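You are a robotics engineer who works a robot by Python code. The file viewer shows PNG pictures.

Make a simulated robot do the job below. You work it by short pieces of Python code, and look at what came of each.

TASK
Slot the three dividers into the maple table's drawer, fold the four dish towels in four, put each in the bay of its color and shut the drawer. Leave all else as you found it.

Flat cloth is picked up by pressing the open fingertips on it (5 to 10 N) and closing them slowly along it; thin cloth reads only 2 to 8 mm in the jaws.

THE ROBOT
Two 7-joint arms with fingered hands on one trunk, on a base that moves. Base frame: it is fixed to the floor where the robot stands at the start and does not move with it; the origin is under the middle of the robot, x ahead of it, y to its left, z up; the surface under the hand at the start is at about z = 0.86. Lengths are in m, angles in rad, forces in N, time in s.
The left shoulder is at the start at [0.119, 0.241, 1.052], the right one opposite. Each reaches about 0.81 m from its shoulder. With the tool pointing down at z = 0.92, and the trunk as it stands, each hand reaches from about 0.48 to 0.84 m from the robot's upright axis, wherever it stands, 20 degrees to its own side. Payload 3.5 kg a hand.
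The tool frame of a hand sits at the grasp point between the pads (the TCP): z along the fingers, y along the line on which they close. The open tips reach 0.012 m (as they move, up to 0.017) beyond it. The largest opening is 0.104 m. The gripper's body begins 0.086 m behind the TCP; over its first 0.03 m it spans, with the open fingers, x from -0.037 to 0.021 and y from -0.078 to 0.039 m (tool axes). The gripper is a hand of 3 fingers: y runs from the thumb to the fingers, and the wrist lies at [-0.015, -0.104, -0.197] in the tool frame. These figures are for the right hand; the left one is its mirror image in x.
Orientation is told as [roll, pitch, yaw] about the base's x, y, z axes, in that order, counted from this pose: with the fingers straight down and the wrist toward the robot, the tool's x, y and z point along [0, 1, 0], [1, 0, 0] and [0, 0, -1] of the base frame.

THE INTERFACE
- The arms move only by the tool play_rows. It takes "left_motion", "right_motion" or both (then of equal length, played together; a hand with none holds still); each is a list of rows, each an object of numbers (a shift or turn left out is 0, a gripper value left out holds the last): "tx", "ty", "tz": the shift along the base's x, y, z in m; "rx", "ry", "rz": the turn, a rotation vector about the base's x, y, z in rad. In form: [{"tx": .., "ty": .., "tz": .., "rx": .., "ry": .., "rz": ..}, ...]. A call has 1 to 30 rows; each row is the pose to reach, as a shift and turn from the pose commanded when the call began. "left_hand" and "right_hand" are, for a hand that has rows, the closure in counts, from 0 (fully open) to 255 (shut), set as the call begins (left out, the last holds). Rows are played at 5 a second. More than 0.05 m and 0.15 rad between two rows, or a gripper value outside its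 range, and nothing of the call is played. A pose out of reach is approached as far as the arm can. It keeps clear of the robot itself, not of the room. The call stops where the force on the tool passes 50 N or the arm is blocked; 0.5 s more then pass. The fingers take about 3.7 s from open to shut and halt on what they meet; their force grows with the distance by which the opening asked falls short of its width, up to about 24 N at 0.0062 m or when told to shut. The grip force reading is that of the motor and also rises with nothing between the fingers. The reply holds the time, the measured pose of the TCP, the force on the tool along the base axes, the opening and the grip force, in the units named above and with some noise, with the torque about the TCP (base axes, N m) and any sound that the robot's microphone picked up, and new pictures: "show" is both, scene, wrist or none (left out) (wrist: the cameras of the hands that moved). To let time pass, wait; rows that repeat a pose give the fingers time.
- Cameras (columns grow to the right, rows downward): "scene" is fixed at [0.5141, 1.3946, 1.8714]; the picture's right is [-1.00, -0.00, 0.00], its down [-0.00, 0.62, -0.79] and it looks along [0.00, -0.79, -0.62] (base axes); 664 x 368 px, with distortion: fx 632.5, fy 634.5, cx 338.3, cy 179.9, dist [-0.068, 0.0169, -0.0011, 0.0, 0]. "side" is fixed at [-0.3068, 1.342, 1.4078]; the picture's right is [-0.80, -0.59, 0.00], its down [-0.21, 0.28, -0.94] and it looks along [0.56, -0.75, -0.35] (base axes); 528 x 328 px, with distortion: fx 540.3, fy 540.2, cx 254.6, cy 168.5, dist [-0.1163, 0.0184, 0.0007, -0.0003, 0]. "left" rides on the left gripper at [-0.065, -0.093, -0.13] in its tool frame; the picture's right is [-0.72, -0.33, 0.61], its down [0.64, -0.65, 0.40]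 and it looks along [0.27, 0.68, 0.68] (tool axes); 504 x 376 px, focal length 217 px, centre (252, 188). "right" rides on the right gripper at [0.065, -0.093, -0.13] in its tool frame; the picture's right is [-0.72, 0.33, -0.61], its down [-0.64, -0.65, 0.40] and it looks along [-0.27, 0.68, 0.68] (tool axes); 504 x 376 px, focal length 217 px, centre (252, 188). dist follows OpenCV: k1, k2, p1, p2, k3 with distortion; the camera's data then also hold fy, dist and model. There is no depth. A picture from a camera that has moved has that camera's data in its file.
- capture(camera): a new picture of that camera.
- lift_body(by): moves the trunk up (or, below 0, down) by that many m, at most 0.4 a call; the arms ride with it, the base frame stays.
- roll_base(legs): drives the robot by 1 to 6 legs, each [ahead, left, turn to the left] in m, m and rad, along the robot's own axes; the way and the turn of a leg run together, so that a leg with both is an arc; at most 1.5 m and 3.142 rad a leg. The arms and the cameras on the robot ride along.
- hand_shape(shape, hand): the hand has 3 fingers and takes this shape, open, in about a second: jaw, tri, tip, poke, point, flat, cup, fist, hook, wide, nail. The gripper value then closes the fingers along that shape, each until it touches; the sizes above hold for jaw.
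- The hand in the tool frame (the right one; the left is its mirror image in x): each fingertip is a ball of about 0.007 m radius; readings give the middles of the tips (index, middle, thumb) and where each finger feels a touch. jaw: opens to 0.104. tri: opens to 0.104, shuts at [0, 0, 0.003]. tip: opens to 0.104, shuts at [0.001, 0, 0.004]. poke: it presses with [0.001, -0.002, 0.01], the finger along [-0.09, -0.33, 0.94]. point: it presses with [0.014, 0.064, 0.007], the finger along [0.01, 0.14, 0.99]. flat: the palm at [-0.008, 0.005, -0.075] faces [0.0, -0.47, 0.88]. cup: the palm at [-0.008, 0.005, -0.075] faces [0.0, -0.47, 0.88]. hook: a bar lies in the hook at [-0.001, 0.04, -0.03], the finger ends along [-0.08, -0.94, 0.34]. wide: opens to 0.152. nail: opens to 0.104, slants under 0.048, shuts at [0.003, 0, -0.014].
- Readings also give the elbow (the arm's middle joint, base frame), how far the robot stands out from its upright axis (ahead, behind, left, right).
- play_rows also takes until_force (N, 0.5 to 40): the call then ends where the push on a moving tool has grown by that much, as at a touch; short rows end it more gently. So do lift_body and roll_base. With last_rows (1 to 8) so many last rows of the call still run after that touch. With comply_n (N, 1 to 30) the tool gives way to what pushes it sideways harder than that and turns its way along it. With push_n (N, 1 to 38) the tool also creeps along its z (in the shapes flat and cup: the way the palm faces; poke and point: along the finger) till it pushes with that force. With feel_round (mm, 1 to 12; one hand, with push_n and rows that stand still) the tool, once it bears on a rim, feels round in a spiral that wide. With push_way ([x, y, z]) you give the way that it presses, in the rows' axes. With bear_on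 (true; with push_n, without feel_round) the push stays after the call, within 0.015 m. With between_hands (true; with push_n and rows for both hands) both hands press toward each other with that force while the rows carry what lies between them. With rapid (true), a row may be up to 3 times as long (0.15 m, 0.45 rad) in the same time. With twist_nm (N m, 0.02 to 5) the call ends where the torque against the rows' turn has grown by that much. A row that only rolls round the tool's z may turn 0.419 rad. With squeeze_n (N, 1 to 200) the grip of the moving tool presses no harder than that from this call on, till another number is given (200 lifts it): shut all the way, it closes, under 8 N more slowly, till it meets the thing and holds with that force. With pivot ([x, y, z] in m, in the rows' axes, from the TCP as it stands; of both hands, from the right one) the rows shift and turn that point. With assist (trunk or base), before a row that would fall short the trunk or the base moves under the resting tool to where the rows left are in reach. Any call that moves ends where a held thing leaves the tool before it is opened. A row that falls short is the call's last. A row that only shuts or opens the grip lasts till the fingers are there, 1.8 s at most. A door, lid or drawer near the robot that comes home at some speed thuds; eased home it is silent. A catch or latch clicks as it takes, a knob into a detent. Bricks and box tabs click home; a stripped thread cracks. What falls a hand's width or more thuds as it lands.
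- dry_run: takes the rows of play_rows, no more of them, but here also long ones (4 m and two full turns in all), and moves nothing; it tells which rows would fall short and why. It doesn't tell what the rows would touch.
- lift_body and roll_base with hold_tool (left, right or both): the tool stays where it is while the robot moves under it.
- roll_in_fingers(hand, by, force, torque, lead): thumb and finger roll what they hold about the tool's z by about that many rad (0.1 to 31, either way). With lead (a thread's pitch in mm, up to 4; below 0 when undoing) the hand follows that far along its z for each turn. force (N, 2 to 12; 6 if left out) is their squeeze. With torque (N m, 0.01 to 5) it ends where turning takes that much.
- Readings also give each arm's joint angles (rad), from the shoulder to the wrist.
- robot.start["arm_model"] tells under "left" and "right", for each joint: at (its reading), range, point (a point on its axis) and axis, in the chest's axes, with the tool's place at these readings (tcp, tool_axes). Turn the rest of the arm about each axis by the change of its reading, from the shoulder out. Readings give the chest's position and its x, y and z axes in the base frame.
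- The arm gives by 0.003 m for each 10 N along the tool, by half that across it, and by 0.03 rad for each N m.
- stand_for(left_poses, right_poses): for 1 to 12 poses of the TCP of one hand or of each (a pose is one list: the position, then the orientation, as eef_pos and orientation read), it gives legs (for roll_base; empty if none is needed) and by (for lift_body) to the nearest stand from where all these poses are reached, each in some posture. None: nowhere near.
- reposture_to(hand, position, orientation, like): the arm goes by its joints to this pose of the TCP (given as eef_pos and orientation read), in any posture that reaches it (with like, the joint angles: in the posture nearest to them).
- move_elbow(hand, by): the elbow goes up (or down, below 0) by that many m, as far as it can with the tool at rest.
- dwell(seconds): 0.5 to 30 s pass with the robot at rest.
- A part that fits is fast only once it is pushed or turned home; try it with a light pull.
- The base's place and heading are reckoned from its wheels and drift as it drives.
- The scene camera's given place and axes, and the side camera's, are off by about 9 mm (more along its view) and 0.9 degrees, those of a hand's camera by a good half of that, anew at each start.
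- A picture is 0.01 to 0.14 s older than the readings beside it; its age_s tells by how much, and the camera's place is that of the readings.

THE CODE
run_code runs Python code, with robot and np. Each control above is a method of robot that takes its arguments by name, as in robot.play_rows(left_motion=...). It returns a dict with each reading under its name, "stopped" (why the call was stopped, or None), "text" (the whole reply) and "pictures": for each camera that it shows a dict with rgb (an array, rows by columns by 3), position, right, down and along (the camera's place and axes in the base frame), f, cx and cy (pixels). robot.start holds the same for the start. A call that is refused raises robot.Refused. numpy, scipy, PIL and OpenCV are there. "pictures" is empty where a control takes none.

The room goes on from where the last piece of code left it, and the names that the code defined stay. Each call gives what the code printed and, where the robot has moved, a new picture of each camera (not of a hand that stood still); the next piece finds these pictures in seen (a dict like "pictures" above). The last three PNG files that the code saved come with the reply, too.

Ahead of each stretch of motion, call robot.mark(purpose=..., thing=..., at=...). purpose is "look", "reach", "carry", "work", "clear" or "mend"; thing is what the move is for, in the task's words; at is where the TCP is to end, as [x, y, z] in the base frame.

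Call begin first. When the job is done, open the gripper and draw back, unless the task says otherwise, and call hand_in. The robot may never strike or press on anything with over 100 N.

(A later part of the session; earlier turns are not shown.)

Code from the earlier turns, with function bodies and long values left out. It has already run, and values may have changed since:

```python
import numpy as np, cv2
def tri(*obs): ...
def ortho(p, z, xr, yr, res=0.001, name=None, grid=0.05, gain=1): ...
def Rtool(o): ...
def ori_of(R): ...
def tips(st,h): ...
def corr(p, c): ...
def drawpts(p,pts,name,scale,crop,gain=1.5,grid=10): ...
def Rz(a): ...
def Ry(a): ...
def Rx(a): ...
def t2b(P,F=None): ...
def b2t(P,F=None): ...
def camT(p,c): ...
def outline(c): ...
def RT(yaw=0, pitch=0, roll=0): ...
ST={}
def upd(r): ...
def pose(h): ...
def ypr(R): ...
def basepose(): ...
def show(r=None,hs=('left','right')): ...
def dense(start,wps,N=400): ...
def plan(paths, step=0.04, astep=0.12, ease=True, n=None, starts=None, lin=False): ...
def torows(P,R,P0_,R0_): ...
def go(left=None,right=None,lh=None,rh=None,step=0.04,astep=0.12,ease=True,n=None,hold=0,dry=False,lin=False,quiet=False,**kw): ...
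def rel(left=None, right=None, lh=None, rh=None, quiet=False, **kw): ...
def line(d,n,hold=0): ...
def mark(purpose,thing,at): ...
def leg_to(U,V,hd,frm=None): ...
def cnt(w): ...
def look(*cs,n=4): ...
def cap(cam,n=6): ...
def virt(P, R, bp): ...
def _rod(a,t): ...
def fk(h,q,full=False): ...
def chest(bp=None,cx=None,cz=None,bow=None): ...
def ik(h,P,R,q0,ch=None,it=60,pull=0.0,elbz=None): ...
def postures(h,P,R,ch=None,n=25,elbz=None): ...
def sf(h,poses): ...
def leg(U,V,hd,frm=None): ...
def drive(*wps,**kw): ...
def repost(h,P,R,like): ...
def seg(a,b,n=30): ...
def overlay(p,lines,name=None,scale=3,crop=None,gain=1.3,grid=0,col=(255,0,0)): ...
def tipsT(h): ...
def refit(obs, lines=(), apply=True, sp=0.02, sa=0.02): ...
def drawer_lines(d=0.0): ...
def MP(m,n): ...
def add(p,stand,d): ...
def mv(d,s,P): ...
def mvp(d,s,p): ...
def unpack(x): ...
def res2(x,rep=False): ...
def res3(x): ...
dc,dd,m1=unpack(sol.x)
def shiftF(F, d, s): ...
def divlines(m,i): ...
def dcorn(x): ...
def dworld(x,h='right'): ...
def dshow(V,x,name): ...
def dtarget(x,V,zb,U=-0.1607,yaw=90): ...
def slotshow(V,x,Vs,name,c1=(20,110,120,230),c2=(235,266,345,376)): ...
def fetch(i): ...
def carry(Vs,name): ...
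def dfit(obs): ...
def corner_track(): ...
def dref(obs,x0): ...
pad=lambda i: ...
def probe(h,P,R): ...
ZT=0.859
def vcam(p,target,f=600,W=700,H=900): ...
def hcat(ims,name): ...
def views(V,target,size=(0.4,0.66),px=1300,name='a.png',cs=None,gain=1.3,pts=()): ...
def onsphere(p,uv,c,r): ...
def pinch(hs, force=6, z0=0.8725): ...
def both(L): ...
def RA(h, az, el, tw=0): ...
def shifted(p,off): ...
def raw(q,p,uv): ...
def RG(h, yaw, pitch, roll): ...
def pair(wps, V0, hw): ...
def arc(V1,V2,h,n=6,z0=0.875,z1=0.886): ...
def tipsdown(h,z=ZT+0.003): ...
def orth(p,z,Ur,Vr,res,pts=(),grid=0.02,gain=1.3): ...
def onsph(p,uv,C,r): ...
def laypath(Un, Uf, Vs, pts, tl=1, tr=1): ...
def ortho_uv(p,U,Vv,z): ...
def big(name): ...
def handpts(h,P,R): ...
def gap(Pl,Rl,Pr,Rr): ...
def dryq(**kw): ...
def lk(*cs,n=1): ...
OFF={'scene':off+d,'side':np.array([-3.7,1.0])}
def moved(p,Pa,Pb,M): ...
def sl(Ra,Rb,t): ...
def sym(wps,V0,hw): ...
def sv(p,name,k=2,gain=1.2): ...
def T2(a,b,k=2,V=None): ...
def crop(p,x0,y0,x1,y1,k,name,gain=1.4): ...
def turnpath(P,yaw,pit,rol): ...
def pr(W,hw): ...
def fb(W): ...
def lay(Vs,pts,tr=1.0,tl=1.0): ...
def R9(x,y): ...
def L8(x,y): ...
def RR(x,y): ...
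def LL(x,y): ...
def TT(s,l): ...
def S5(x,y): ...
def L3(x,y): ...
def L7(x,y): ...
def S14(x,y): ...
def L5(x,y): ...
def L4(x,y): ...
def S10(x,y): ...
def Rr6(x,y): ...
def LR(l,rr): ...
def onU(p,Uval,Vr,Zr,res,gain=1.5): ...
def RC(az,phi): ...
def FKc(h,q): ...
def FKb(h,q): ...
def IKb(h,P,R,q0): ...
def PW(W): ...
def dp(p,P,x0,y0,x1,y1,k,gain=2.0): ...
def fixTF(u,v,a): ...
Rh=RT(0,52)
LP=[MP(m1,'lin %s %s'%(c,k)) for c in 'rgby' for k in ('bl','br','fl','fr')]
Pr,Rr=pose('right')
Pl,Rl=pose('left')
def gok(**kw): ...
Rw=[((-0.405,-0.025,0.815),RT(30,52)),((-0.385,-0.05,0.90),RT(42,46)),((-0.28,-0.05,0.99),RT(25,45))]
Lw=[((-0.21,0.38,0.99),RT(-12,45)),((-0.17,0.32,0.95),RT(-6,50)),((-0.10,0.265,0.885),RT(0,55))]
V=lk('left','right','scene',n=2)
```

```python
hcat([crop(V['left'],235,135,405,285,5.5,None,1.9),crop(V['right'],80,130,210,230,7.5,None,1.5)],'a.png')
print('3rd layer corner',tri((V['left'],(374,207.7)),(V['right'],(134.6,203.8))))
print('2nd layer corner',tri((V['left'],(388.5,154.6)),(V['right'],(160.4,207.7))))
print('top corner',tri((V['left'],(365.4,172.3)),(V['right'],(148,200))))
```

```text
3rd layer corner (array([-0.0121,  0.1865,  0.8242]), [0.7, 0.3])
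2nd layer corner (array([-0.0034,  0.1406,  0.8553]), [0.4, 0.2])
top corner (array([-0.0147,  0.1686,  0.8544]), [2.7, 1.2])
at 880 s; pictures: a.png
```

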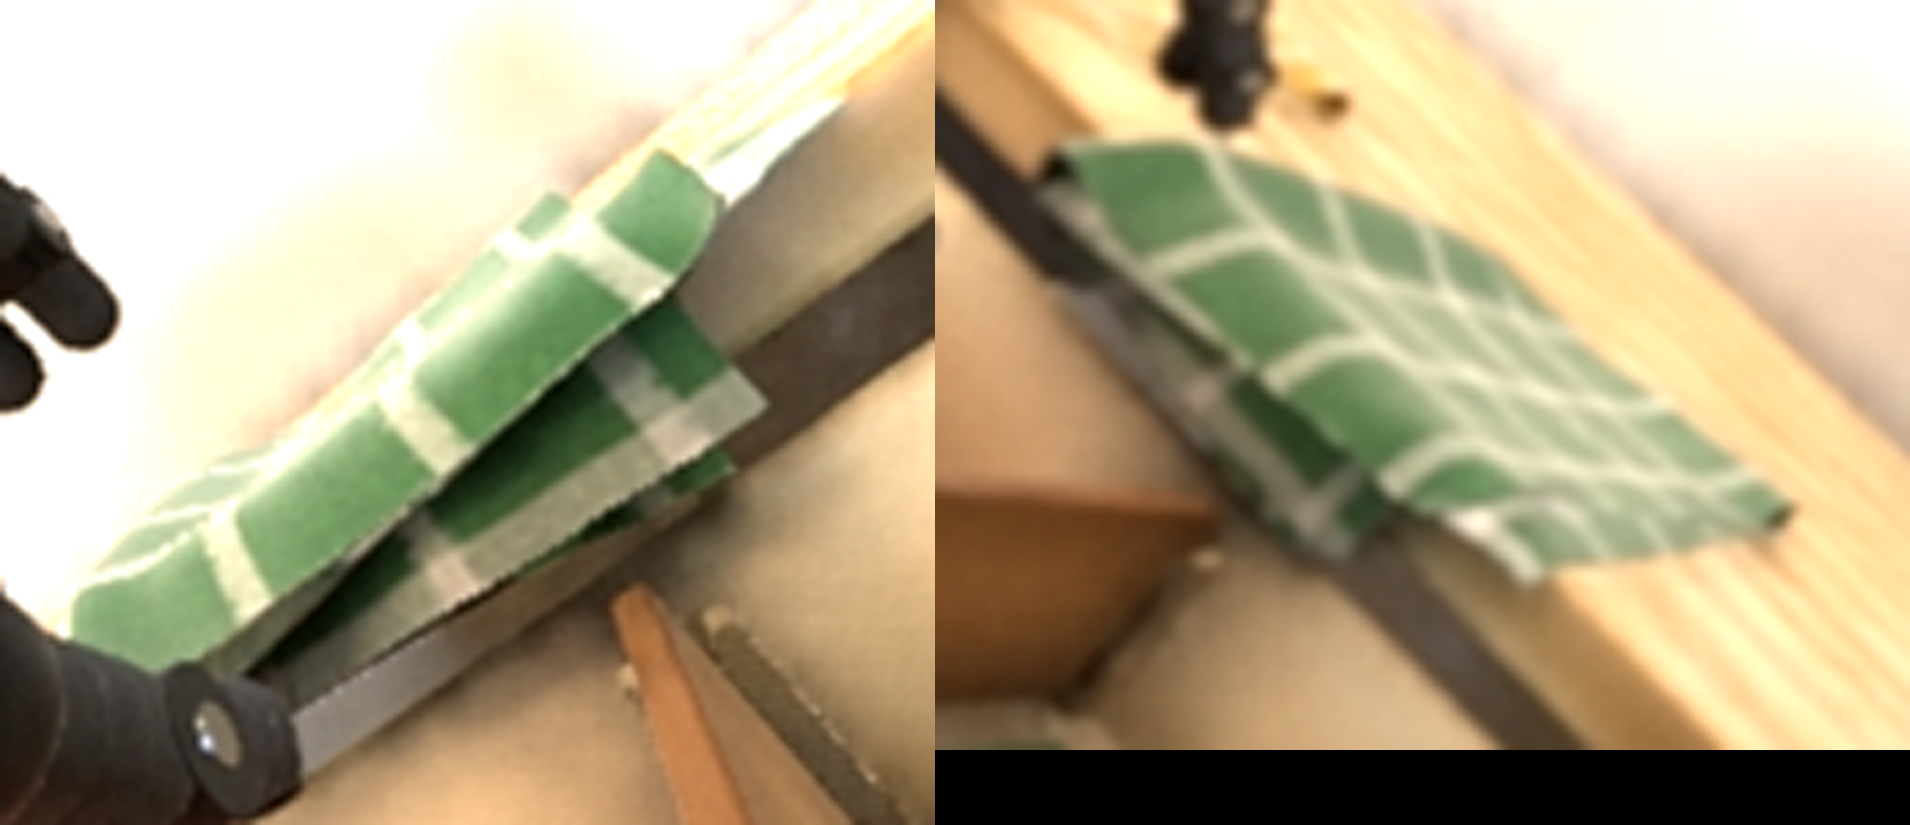

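```python
for n_,a,b in [('up1',(354.5,187.2),(140.2,194.4)),('up2',(315.8,220.5),(124.8,180.8)),('up3',(280.9,246.3),(109.5,165.8)),('lo1',(358.1,217.2),(129.5,200.8)),('lo2',(318.5,241.8),(115.5,184.2))]:
    print(n_,tri((V['left'],a),(V['right'],b)))
hcat([orth(V['scene'],ZT+0.008,(-0.08,0.28),(0.08,0.42),0.0005),orth(V['right'],ZT+0.008,(-0.08,0.28),(0.08,0.42),0.0005)],'a.png')
```

```text
up1 (array([-0.02  ,  0.187 ,  0.8515]), [0.9, 0.4])
up2 (array([-0.0146,  0.239 ,  0.847 ]), [1.4, 0.7])
up3 (array([-0.0202,  0.287 ,  0.8483]), [1.3, 0.6])
lo1 (array([-0.0078,  0.2033,  0.8219]), [2.5, 1.1])
lo2 (array([-0.012 ,  0.2523,  0.8264]), [1.8, 0.8])
at 880 s; pictures: a.png
```

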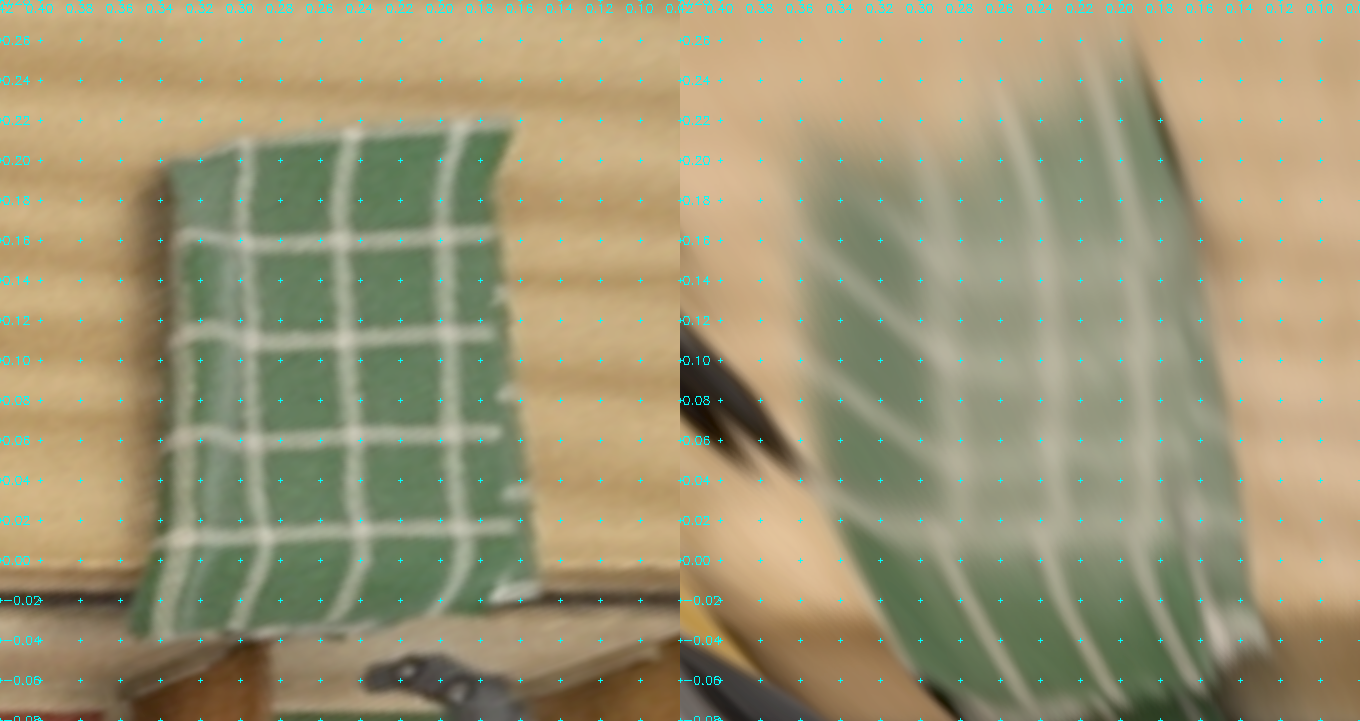

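```python
OFF['scene']=(3,0)
mark('reach','green towel',(-0.004,0.205,0.858))
Rg=RT(0,55)
r=gok(left=[((-0.05,0.212,0.859),Rg),((-0.018,0.205,0.856),Rg)],lh=cnt(0.036),step=0.02)
V=lk('left','right',n=2)
print(np.round(tipsT('left'),4))
hcat([crop(V['left'],190,130,380,310,5,None,1.9),crop(V['right'],70,120,210,240,7.5,None,1.5)],'a.png')
```

```text
t=881.4 stopped=None base [-0.82   0.213 -1.729] chest z 1.0551
  left [-0.018   0.2051  0.8568] [-0.2 55.   0.2] F [ 0.4 -1.3 -0.5] w 0.0357 gf 0.0 elb [-0.42  0.43  0.93] q [1.42, 0.07, -1.4, 1.01, -0.56, -0.97, 1.73]
  | left joints allow a turn about the tool's z of: [2.094, -0.873]
[[-0.0004  0.1984  0.8748]
 [-0.0014  0.2163  0.8754]
 [-0.0303  0.2046  0.8341]]
at 881 s; pictures: scene, left, side, a.png
```

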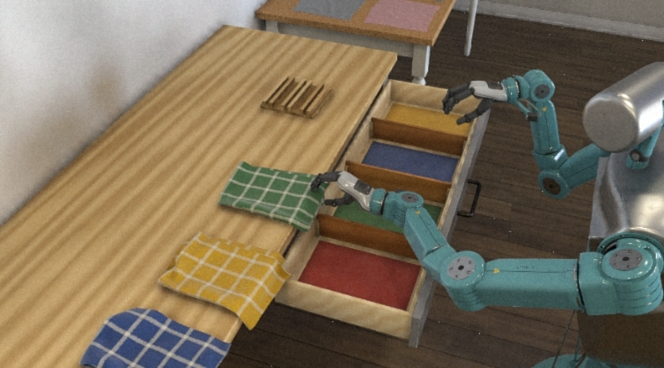

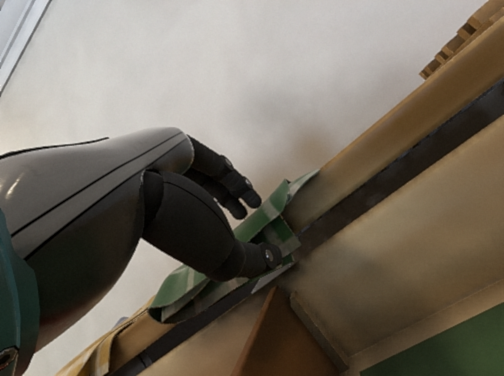

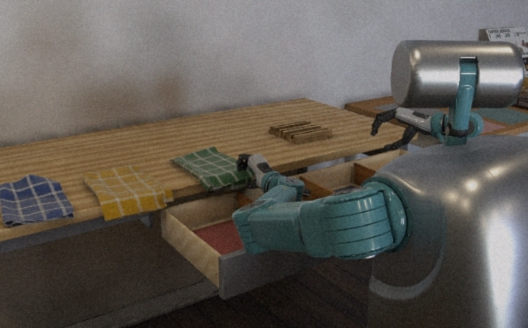

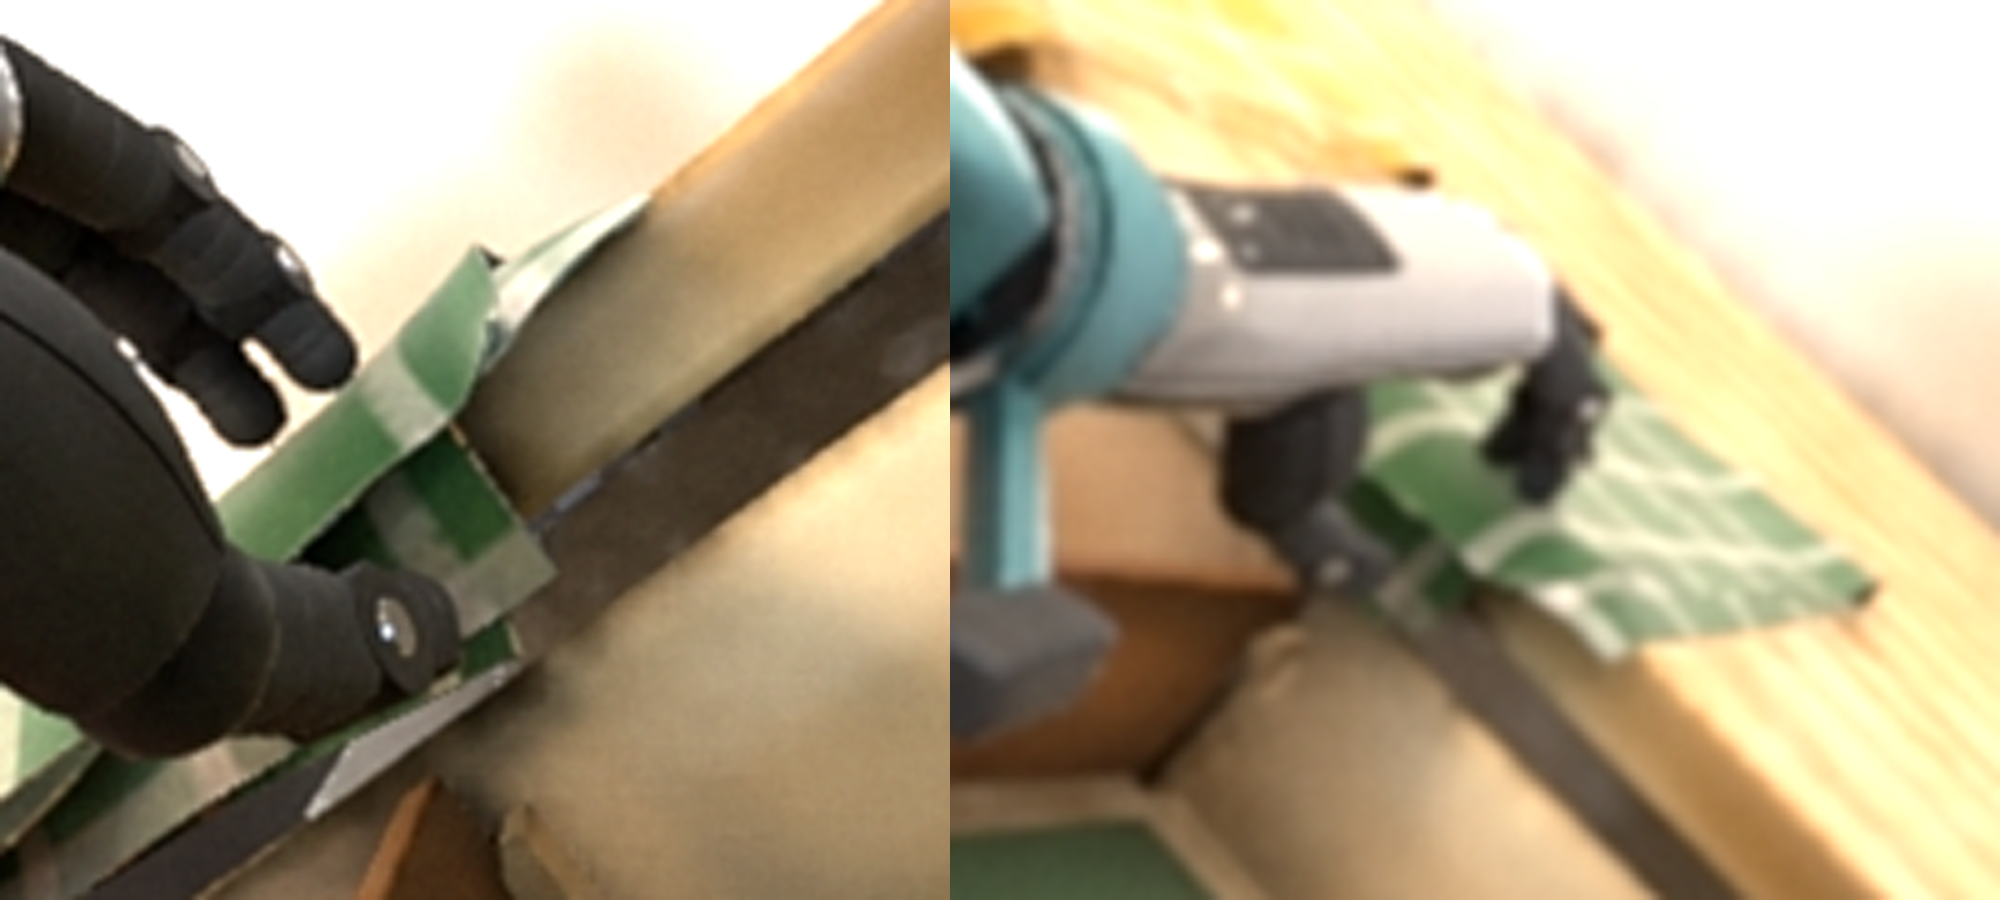

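```python
r=gok(left=[((-0.004,0.203,0.858),Rg)],n=2,quiet=True)
r=gok(left=[((-0.005,0.203,0.866),Rg),((-0.009,0.203,0.872),Rg)],lh=255,n=4,hold=6)
print(ST['left_fingertips'],np.round(tipsT('left'),4))
V=lk('left','right',n=2)
hcat([crop(V['left'],190,130,380,310,5,None,1.9),crop(V['right'],70,120,210,240,7.5,None,1.5)],'a.png')
```

```text
t=884.6 stopped=None base [-0.82   0.213 -1.729] chest z 1.0552
  left [-0.0099  0.2029  0.8729] [-0.2 55.1  0.2] F [ 1.8 -1.2  1.4] w 0.0 gf 23.5 elb [-0.42  0.43  0.94] q [1.45, 0.05, -1.37, 0.98, -0.54, -0.95, 1.7]
  | left joints allow a turn about the tool's z of: [2.094, -0.698]
[[-0.006, 0.0047, 0.0058], [0.0104, 0.005, 0.0038], [-0.0003, -0.009, 0.0043]] [[-0.0024  0.1969  0.8734]
 [-0.0039  0.2133  0.8748]
 [-0.0115  0.2026  0.8631]]
at 885 s; pictures: scene, left, side, a.png
```

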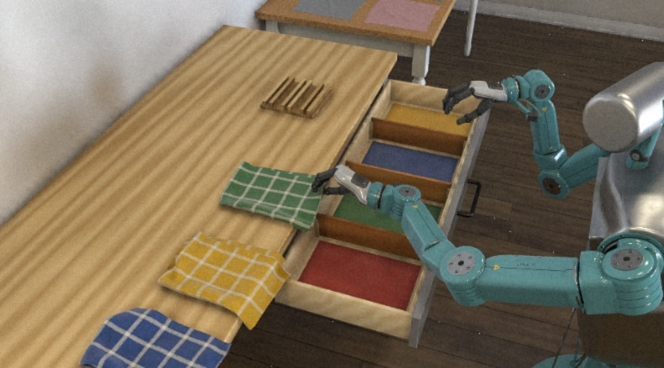

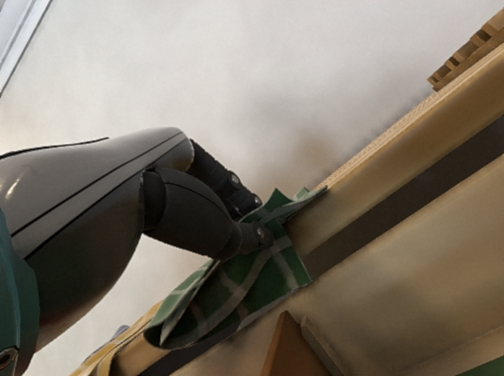

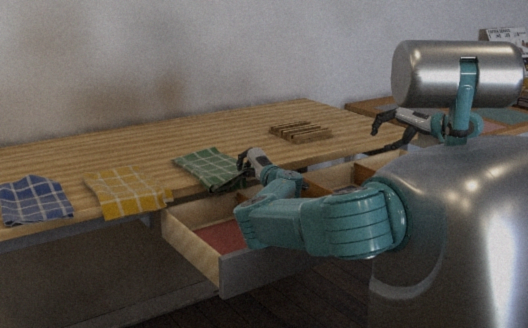

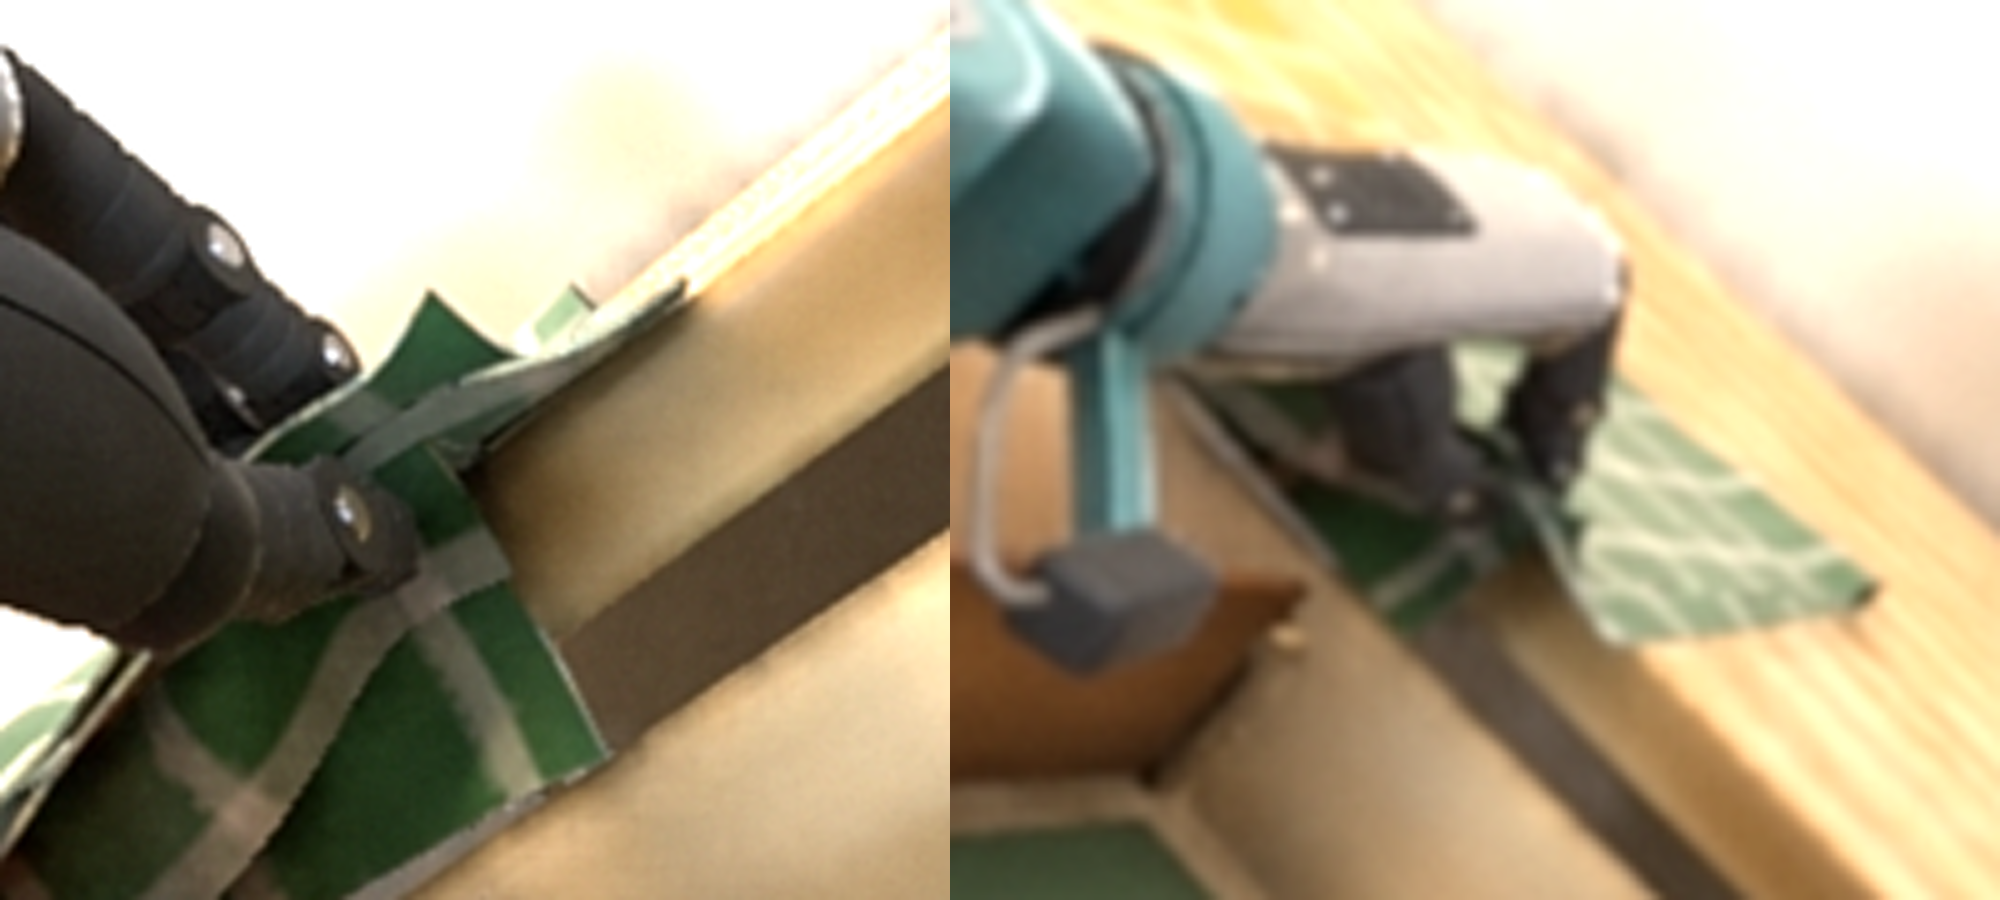

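```python
mark('work','green towel',(-0.022,0.215,0.905))
r=gok(left=[((-0.02,0.213,0.905),Rg)],step=0.015)
V=lk('left','right','scene',n=2)
hcat([crop(V['left'],150,150,400,376,4,None,1.9),crop(V['right'],70,120,210,240,7,None,1.5)],'a.png')
```

```text
t=886.0 stopped=None base [-0.82   0.213 -1.729] chest z 1.0552
  left [-0.0195  0.2125  0.9044] [ 0.5 55.1 -0.7] F [ 0.5 -1.4 -1.2] w 0.0 gf 24.3 elb [-0.41  0.45  0.95] q [1.48, 0.13, -1.36, 1.15, -0.45, -1.02, 1.61]
  | left joints allow a turn about the tool's z of: [2.269, -1.047]
at 886 s; pictures: scene, left, side, a.png
```

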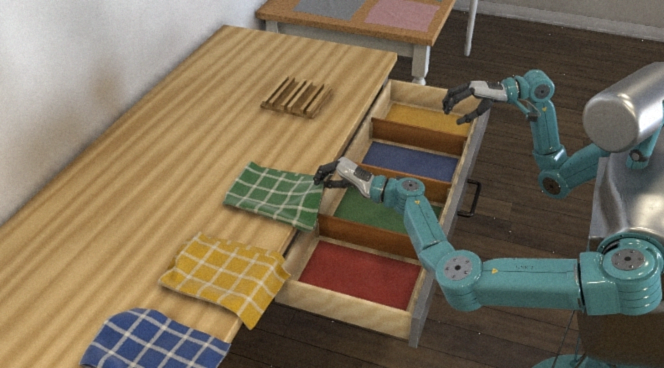

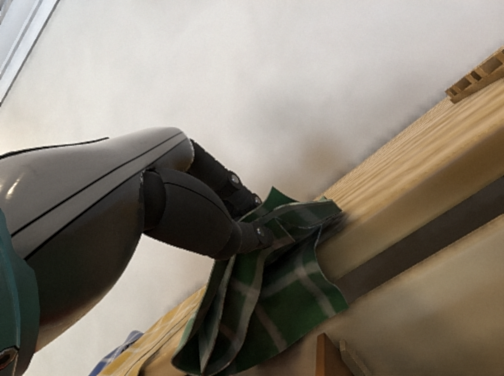

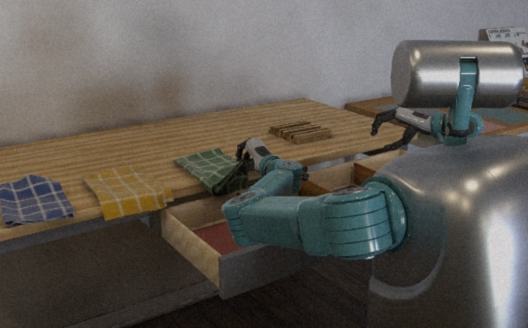

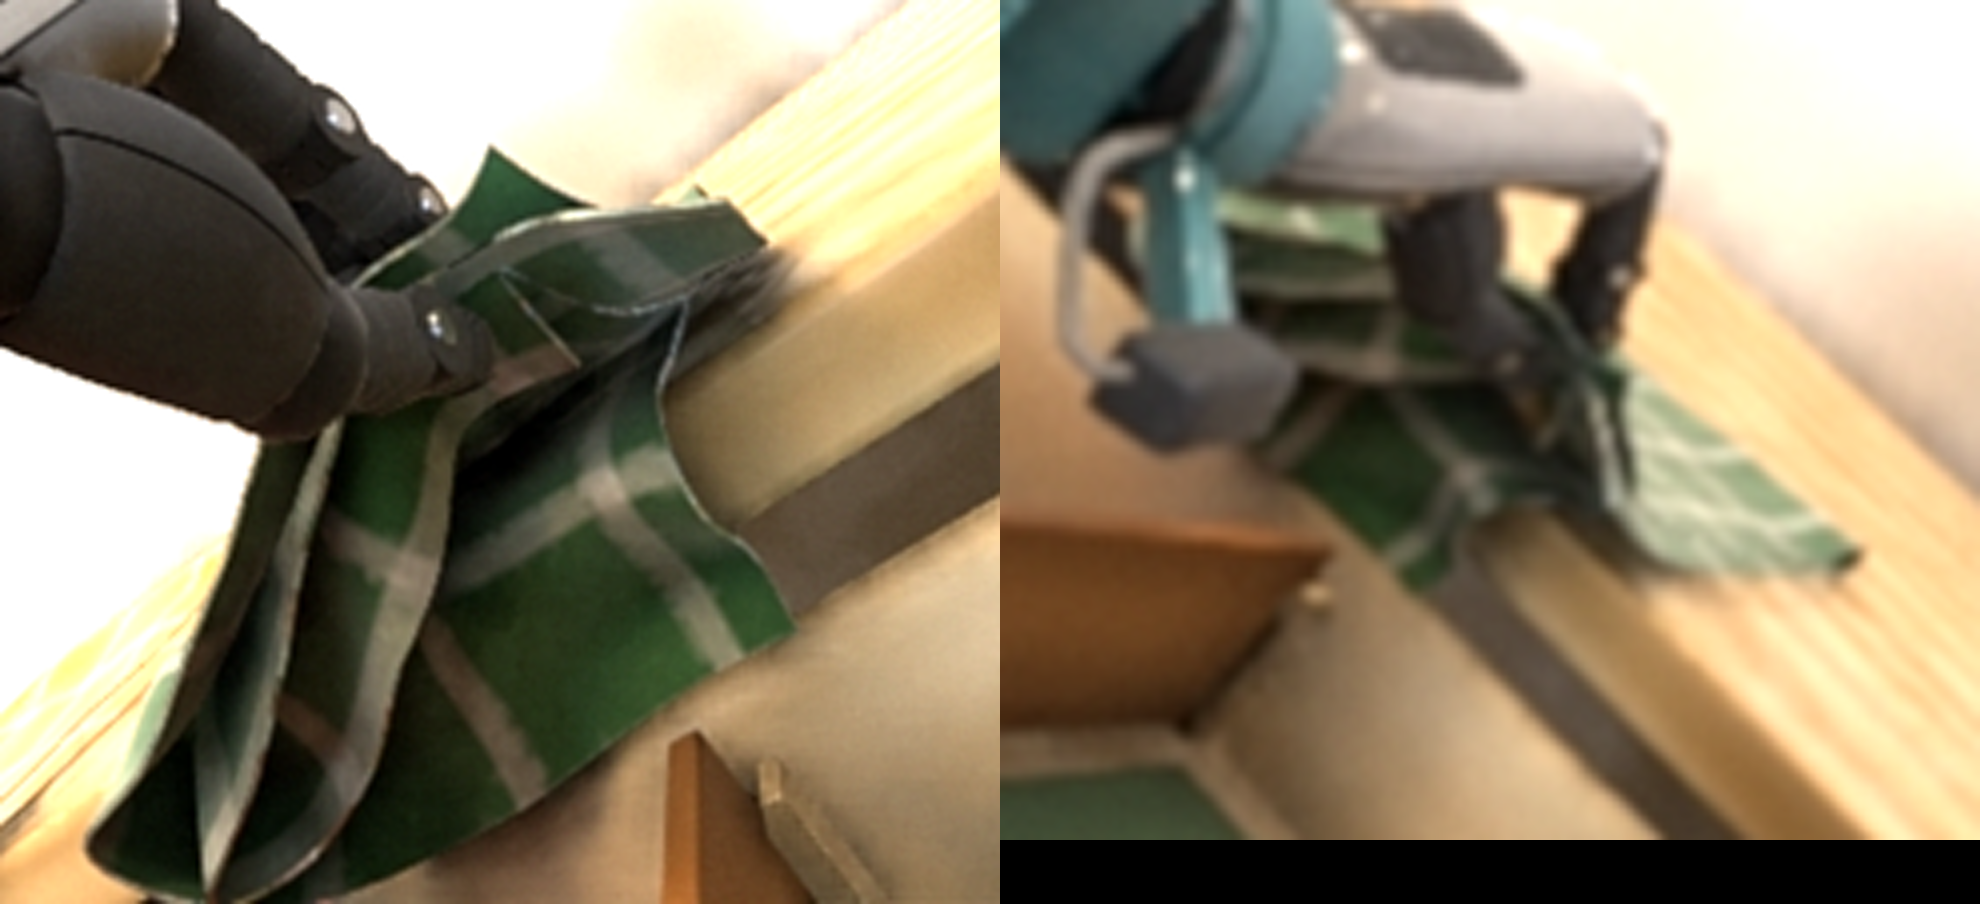

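```python
mark('mend','green towel',(-0.015,0.213,0.893))
Rg2=RT(0,62)
r=gok(left=[((-0.014,0.211,0.892),Rg2)],n=2,quiet=True)
r=go(left=[((-0.014,0.211,0.892),Rg2)],lh=cnt(0.02),n=1,hold=4)
V=lk('left','right','scene',n=2)
hcat([crop(V['left'],150,150,400,376,4,None,1.9),crop(V['right'],70,120,210,240,7,None,1.5)],'a.png')
```

```text
t=888.4 stopped=None base [-0.82   0.213 -1.729] chest z 1.0552
  left [-0.0142  0.2108  0.8922] [ 0.2 62.3  0. ] F [ 0.8 -1.2 -0.6] w 0.0218 gf 0.2 elb [-0.42  0.44  0.93] q [1.44, 0.09, -1.4, 1.03, -0.68, -1.0, 1.8]
  | left joints allow a turn about the tool's z of: [2.443, -0.873]
at 889 s; pictures: scene, left, side, a.png
```

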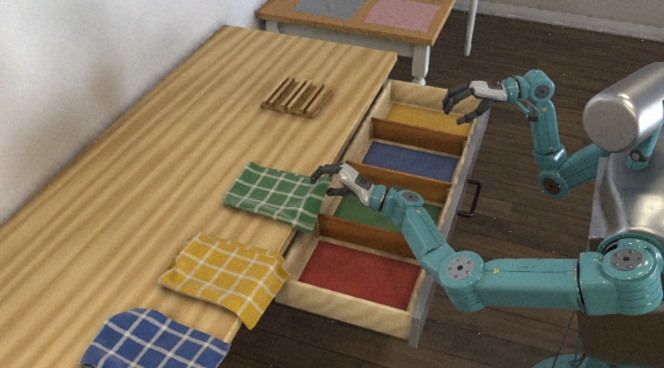

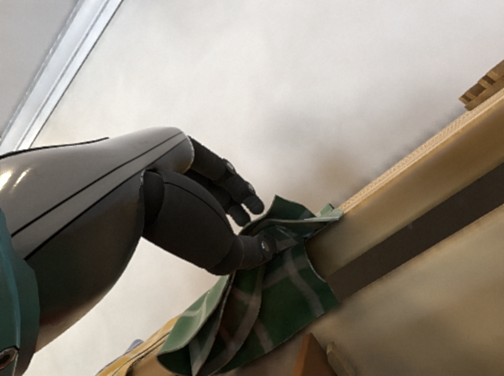

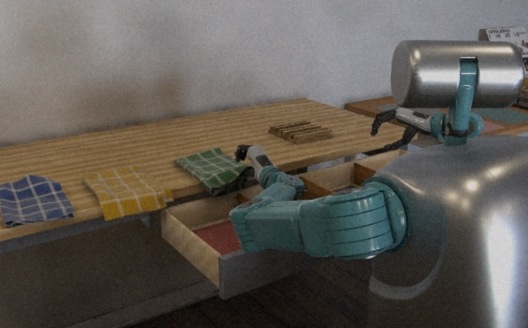

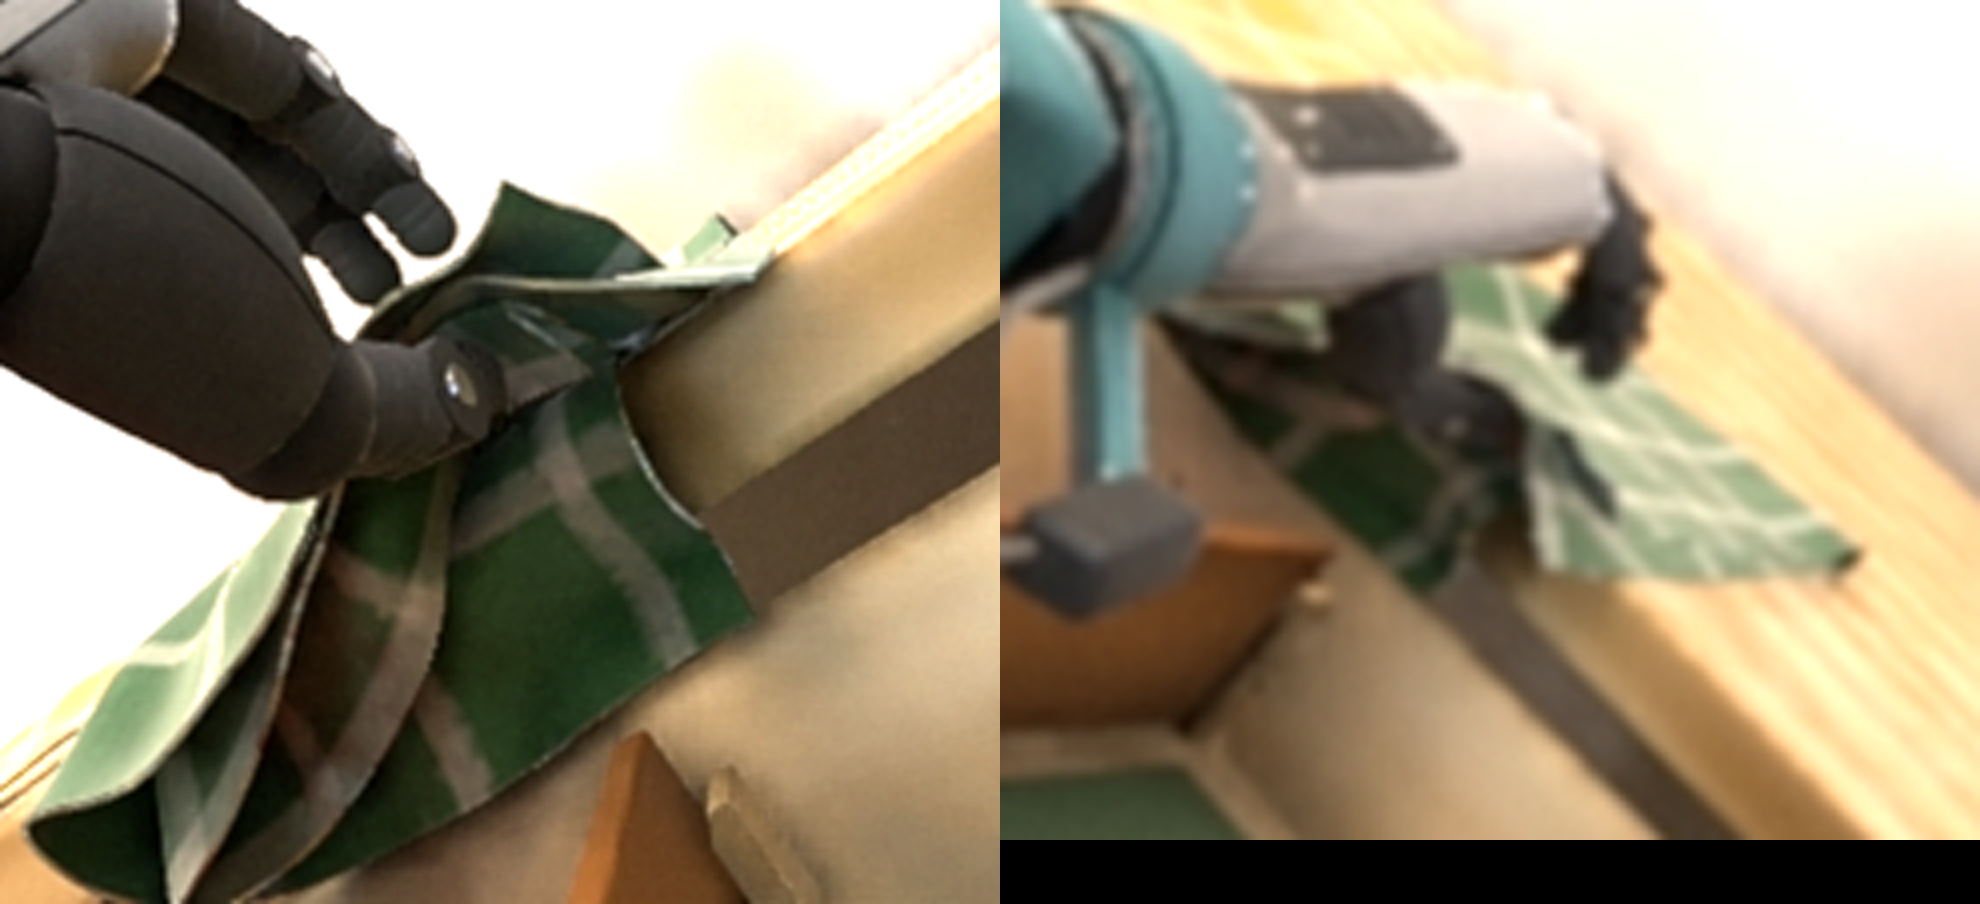

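```python
r=gok(left=[((-0.019,0.211,0.879),RT(0,60)),((-0.021,0.211,0.863),RT(0,57))],step=0.01)
print(np.round(tipsT('left'),4))
V=lk('left','right','scene',n=2)
hcat([crop(V['left'],150,150,400,376,4,None,1.9),crop(V['right'],70,120,210,240,7,None,1.5)],'a.png')
```

```text
t=889.8 stopped=None base [-0.82   0.213 -1.729] chest z 1.0552
  left [-0.0204  0.2113  0.8625] [ 0.2 56.9  0. ] F [ 0.9 -1.3  0.1] w 0.0221 gf 1.3 elb [-0.42  0.44  0.92] q [1.41, 0.09, -1.38, 1.05, -0.61, -0.99, 1.74]
  | left joints allow a turn about the tool's z of: [2.269, -0.873]
[[-0.0078  0.2052  0.8747]
 [-0.0074  0.2227  0.8746]
 [-0.0281  0.2114  0.8458]]
at 890 s; pictures: scene, left, side, a.png
```

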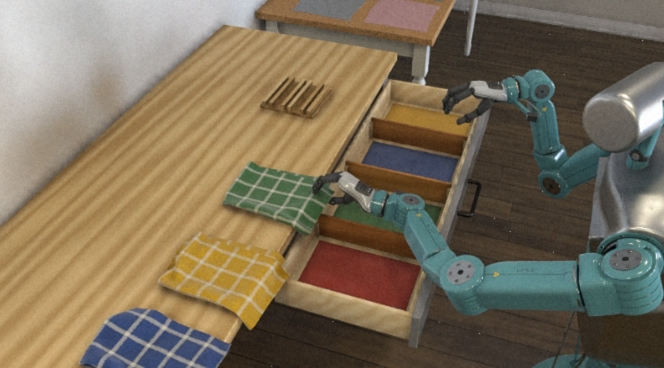

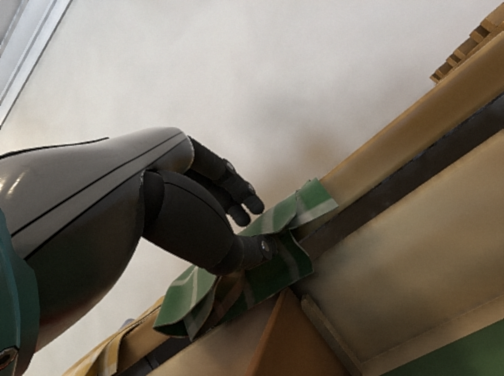

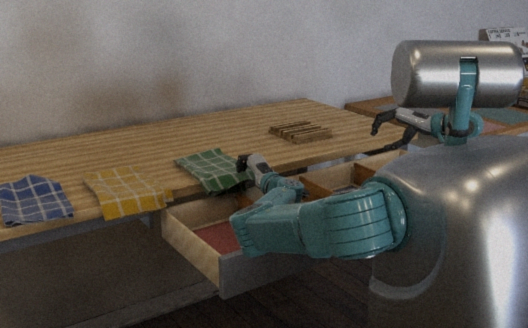

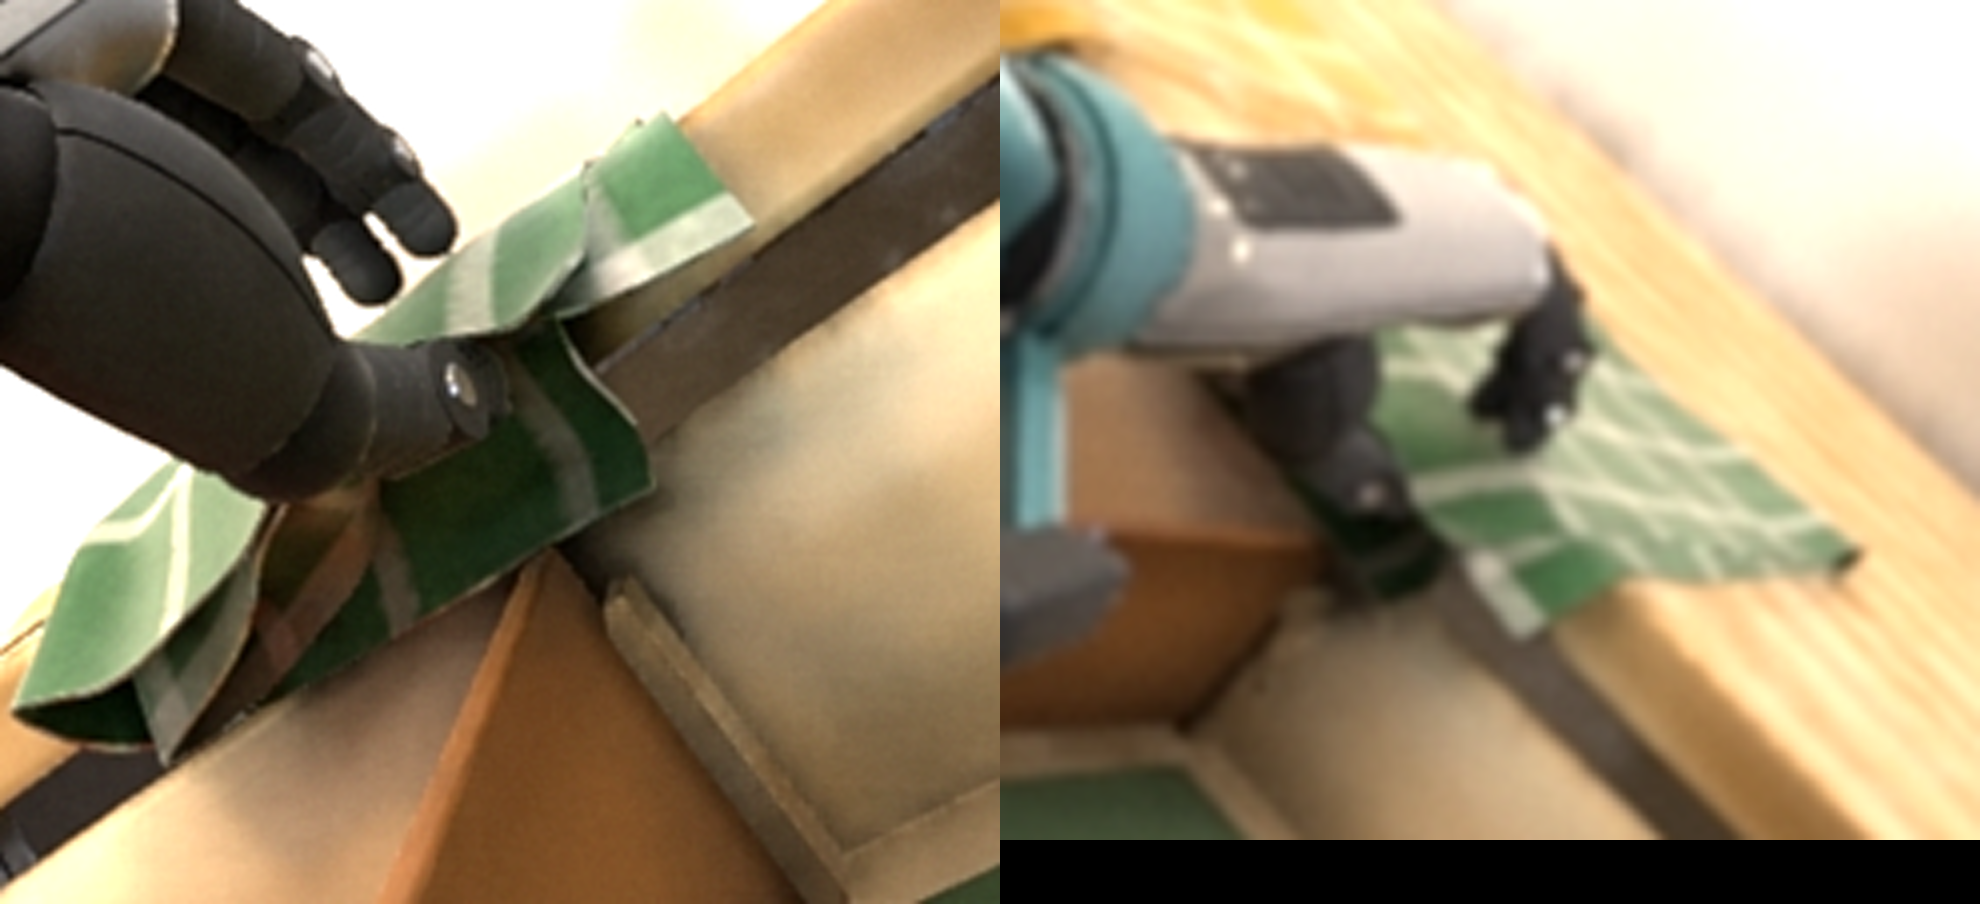

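```python
r=gok(left=[((-0.030,0.213,0.853),RT(0,56)),((-0.06,0.23,0.86),RT(0,55))],step=0.012,lh=cnt(0.036))
V=lk('left','right','scene',n=2)
hcat([crop(V['left'],170,130,420,356,4,None,1.9),crop(V['right'],70,120,210,240,7,None,1.5)],'a.png')
hcat([orth(V['scene'],ZT+0.008,(-0.08,0.28),(0.08,0.42),0.0005)],'b.png')
```

```text
t=891.5 stopped=None base [-0.82   0.213 -1.729] chest z 1.055
  left [-0.0606  0.23    0.8607] [-0.1 55.1 -0.3] F [ 0.3 -1.  -0.8] w 0.0361 gf 0.0 elb [-0.43  0.48  0.92] q [1.37, 0.25, -1.4, 1.36, -0.53, -1.12, 1.65]
  | left joints allow a turn about the tool's z of: [3.142, -1.745]
at 892 s; pictures: scene, left, side, a.png, b.png
```

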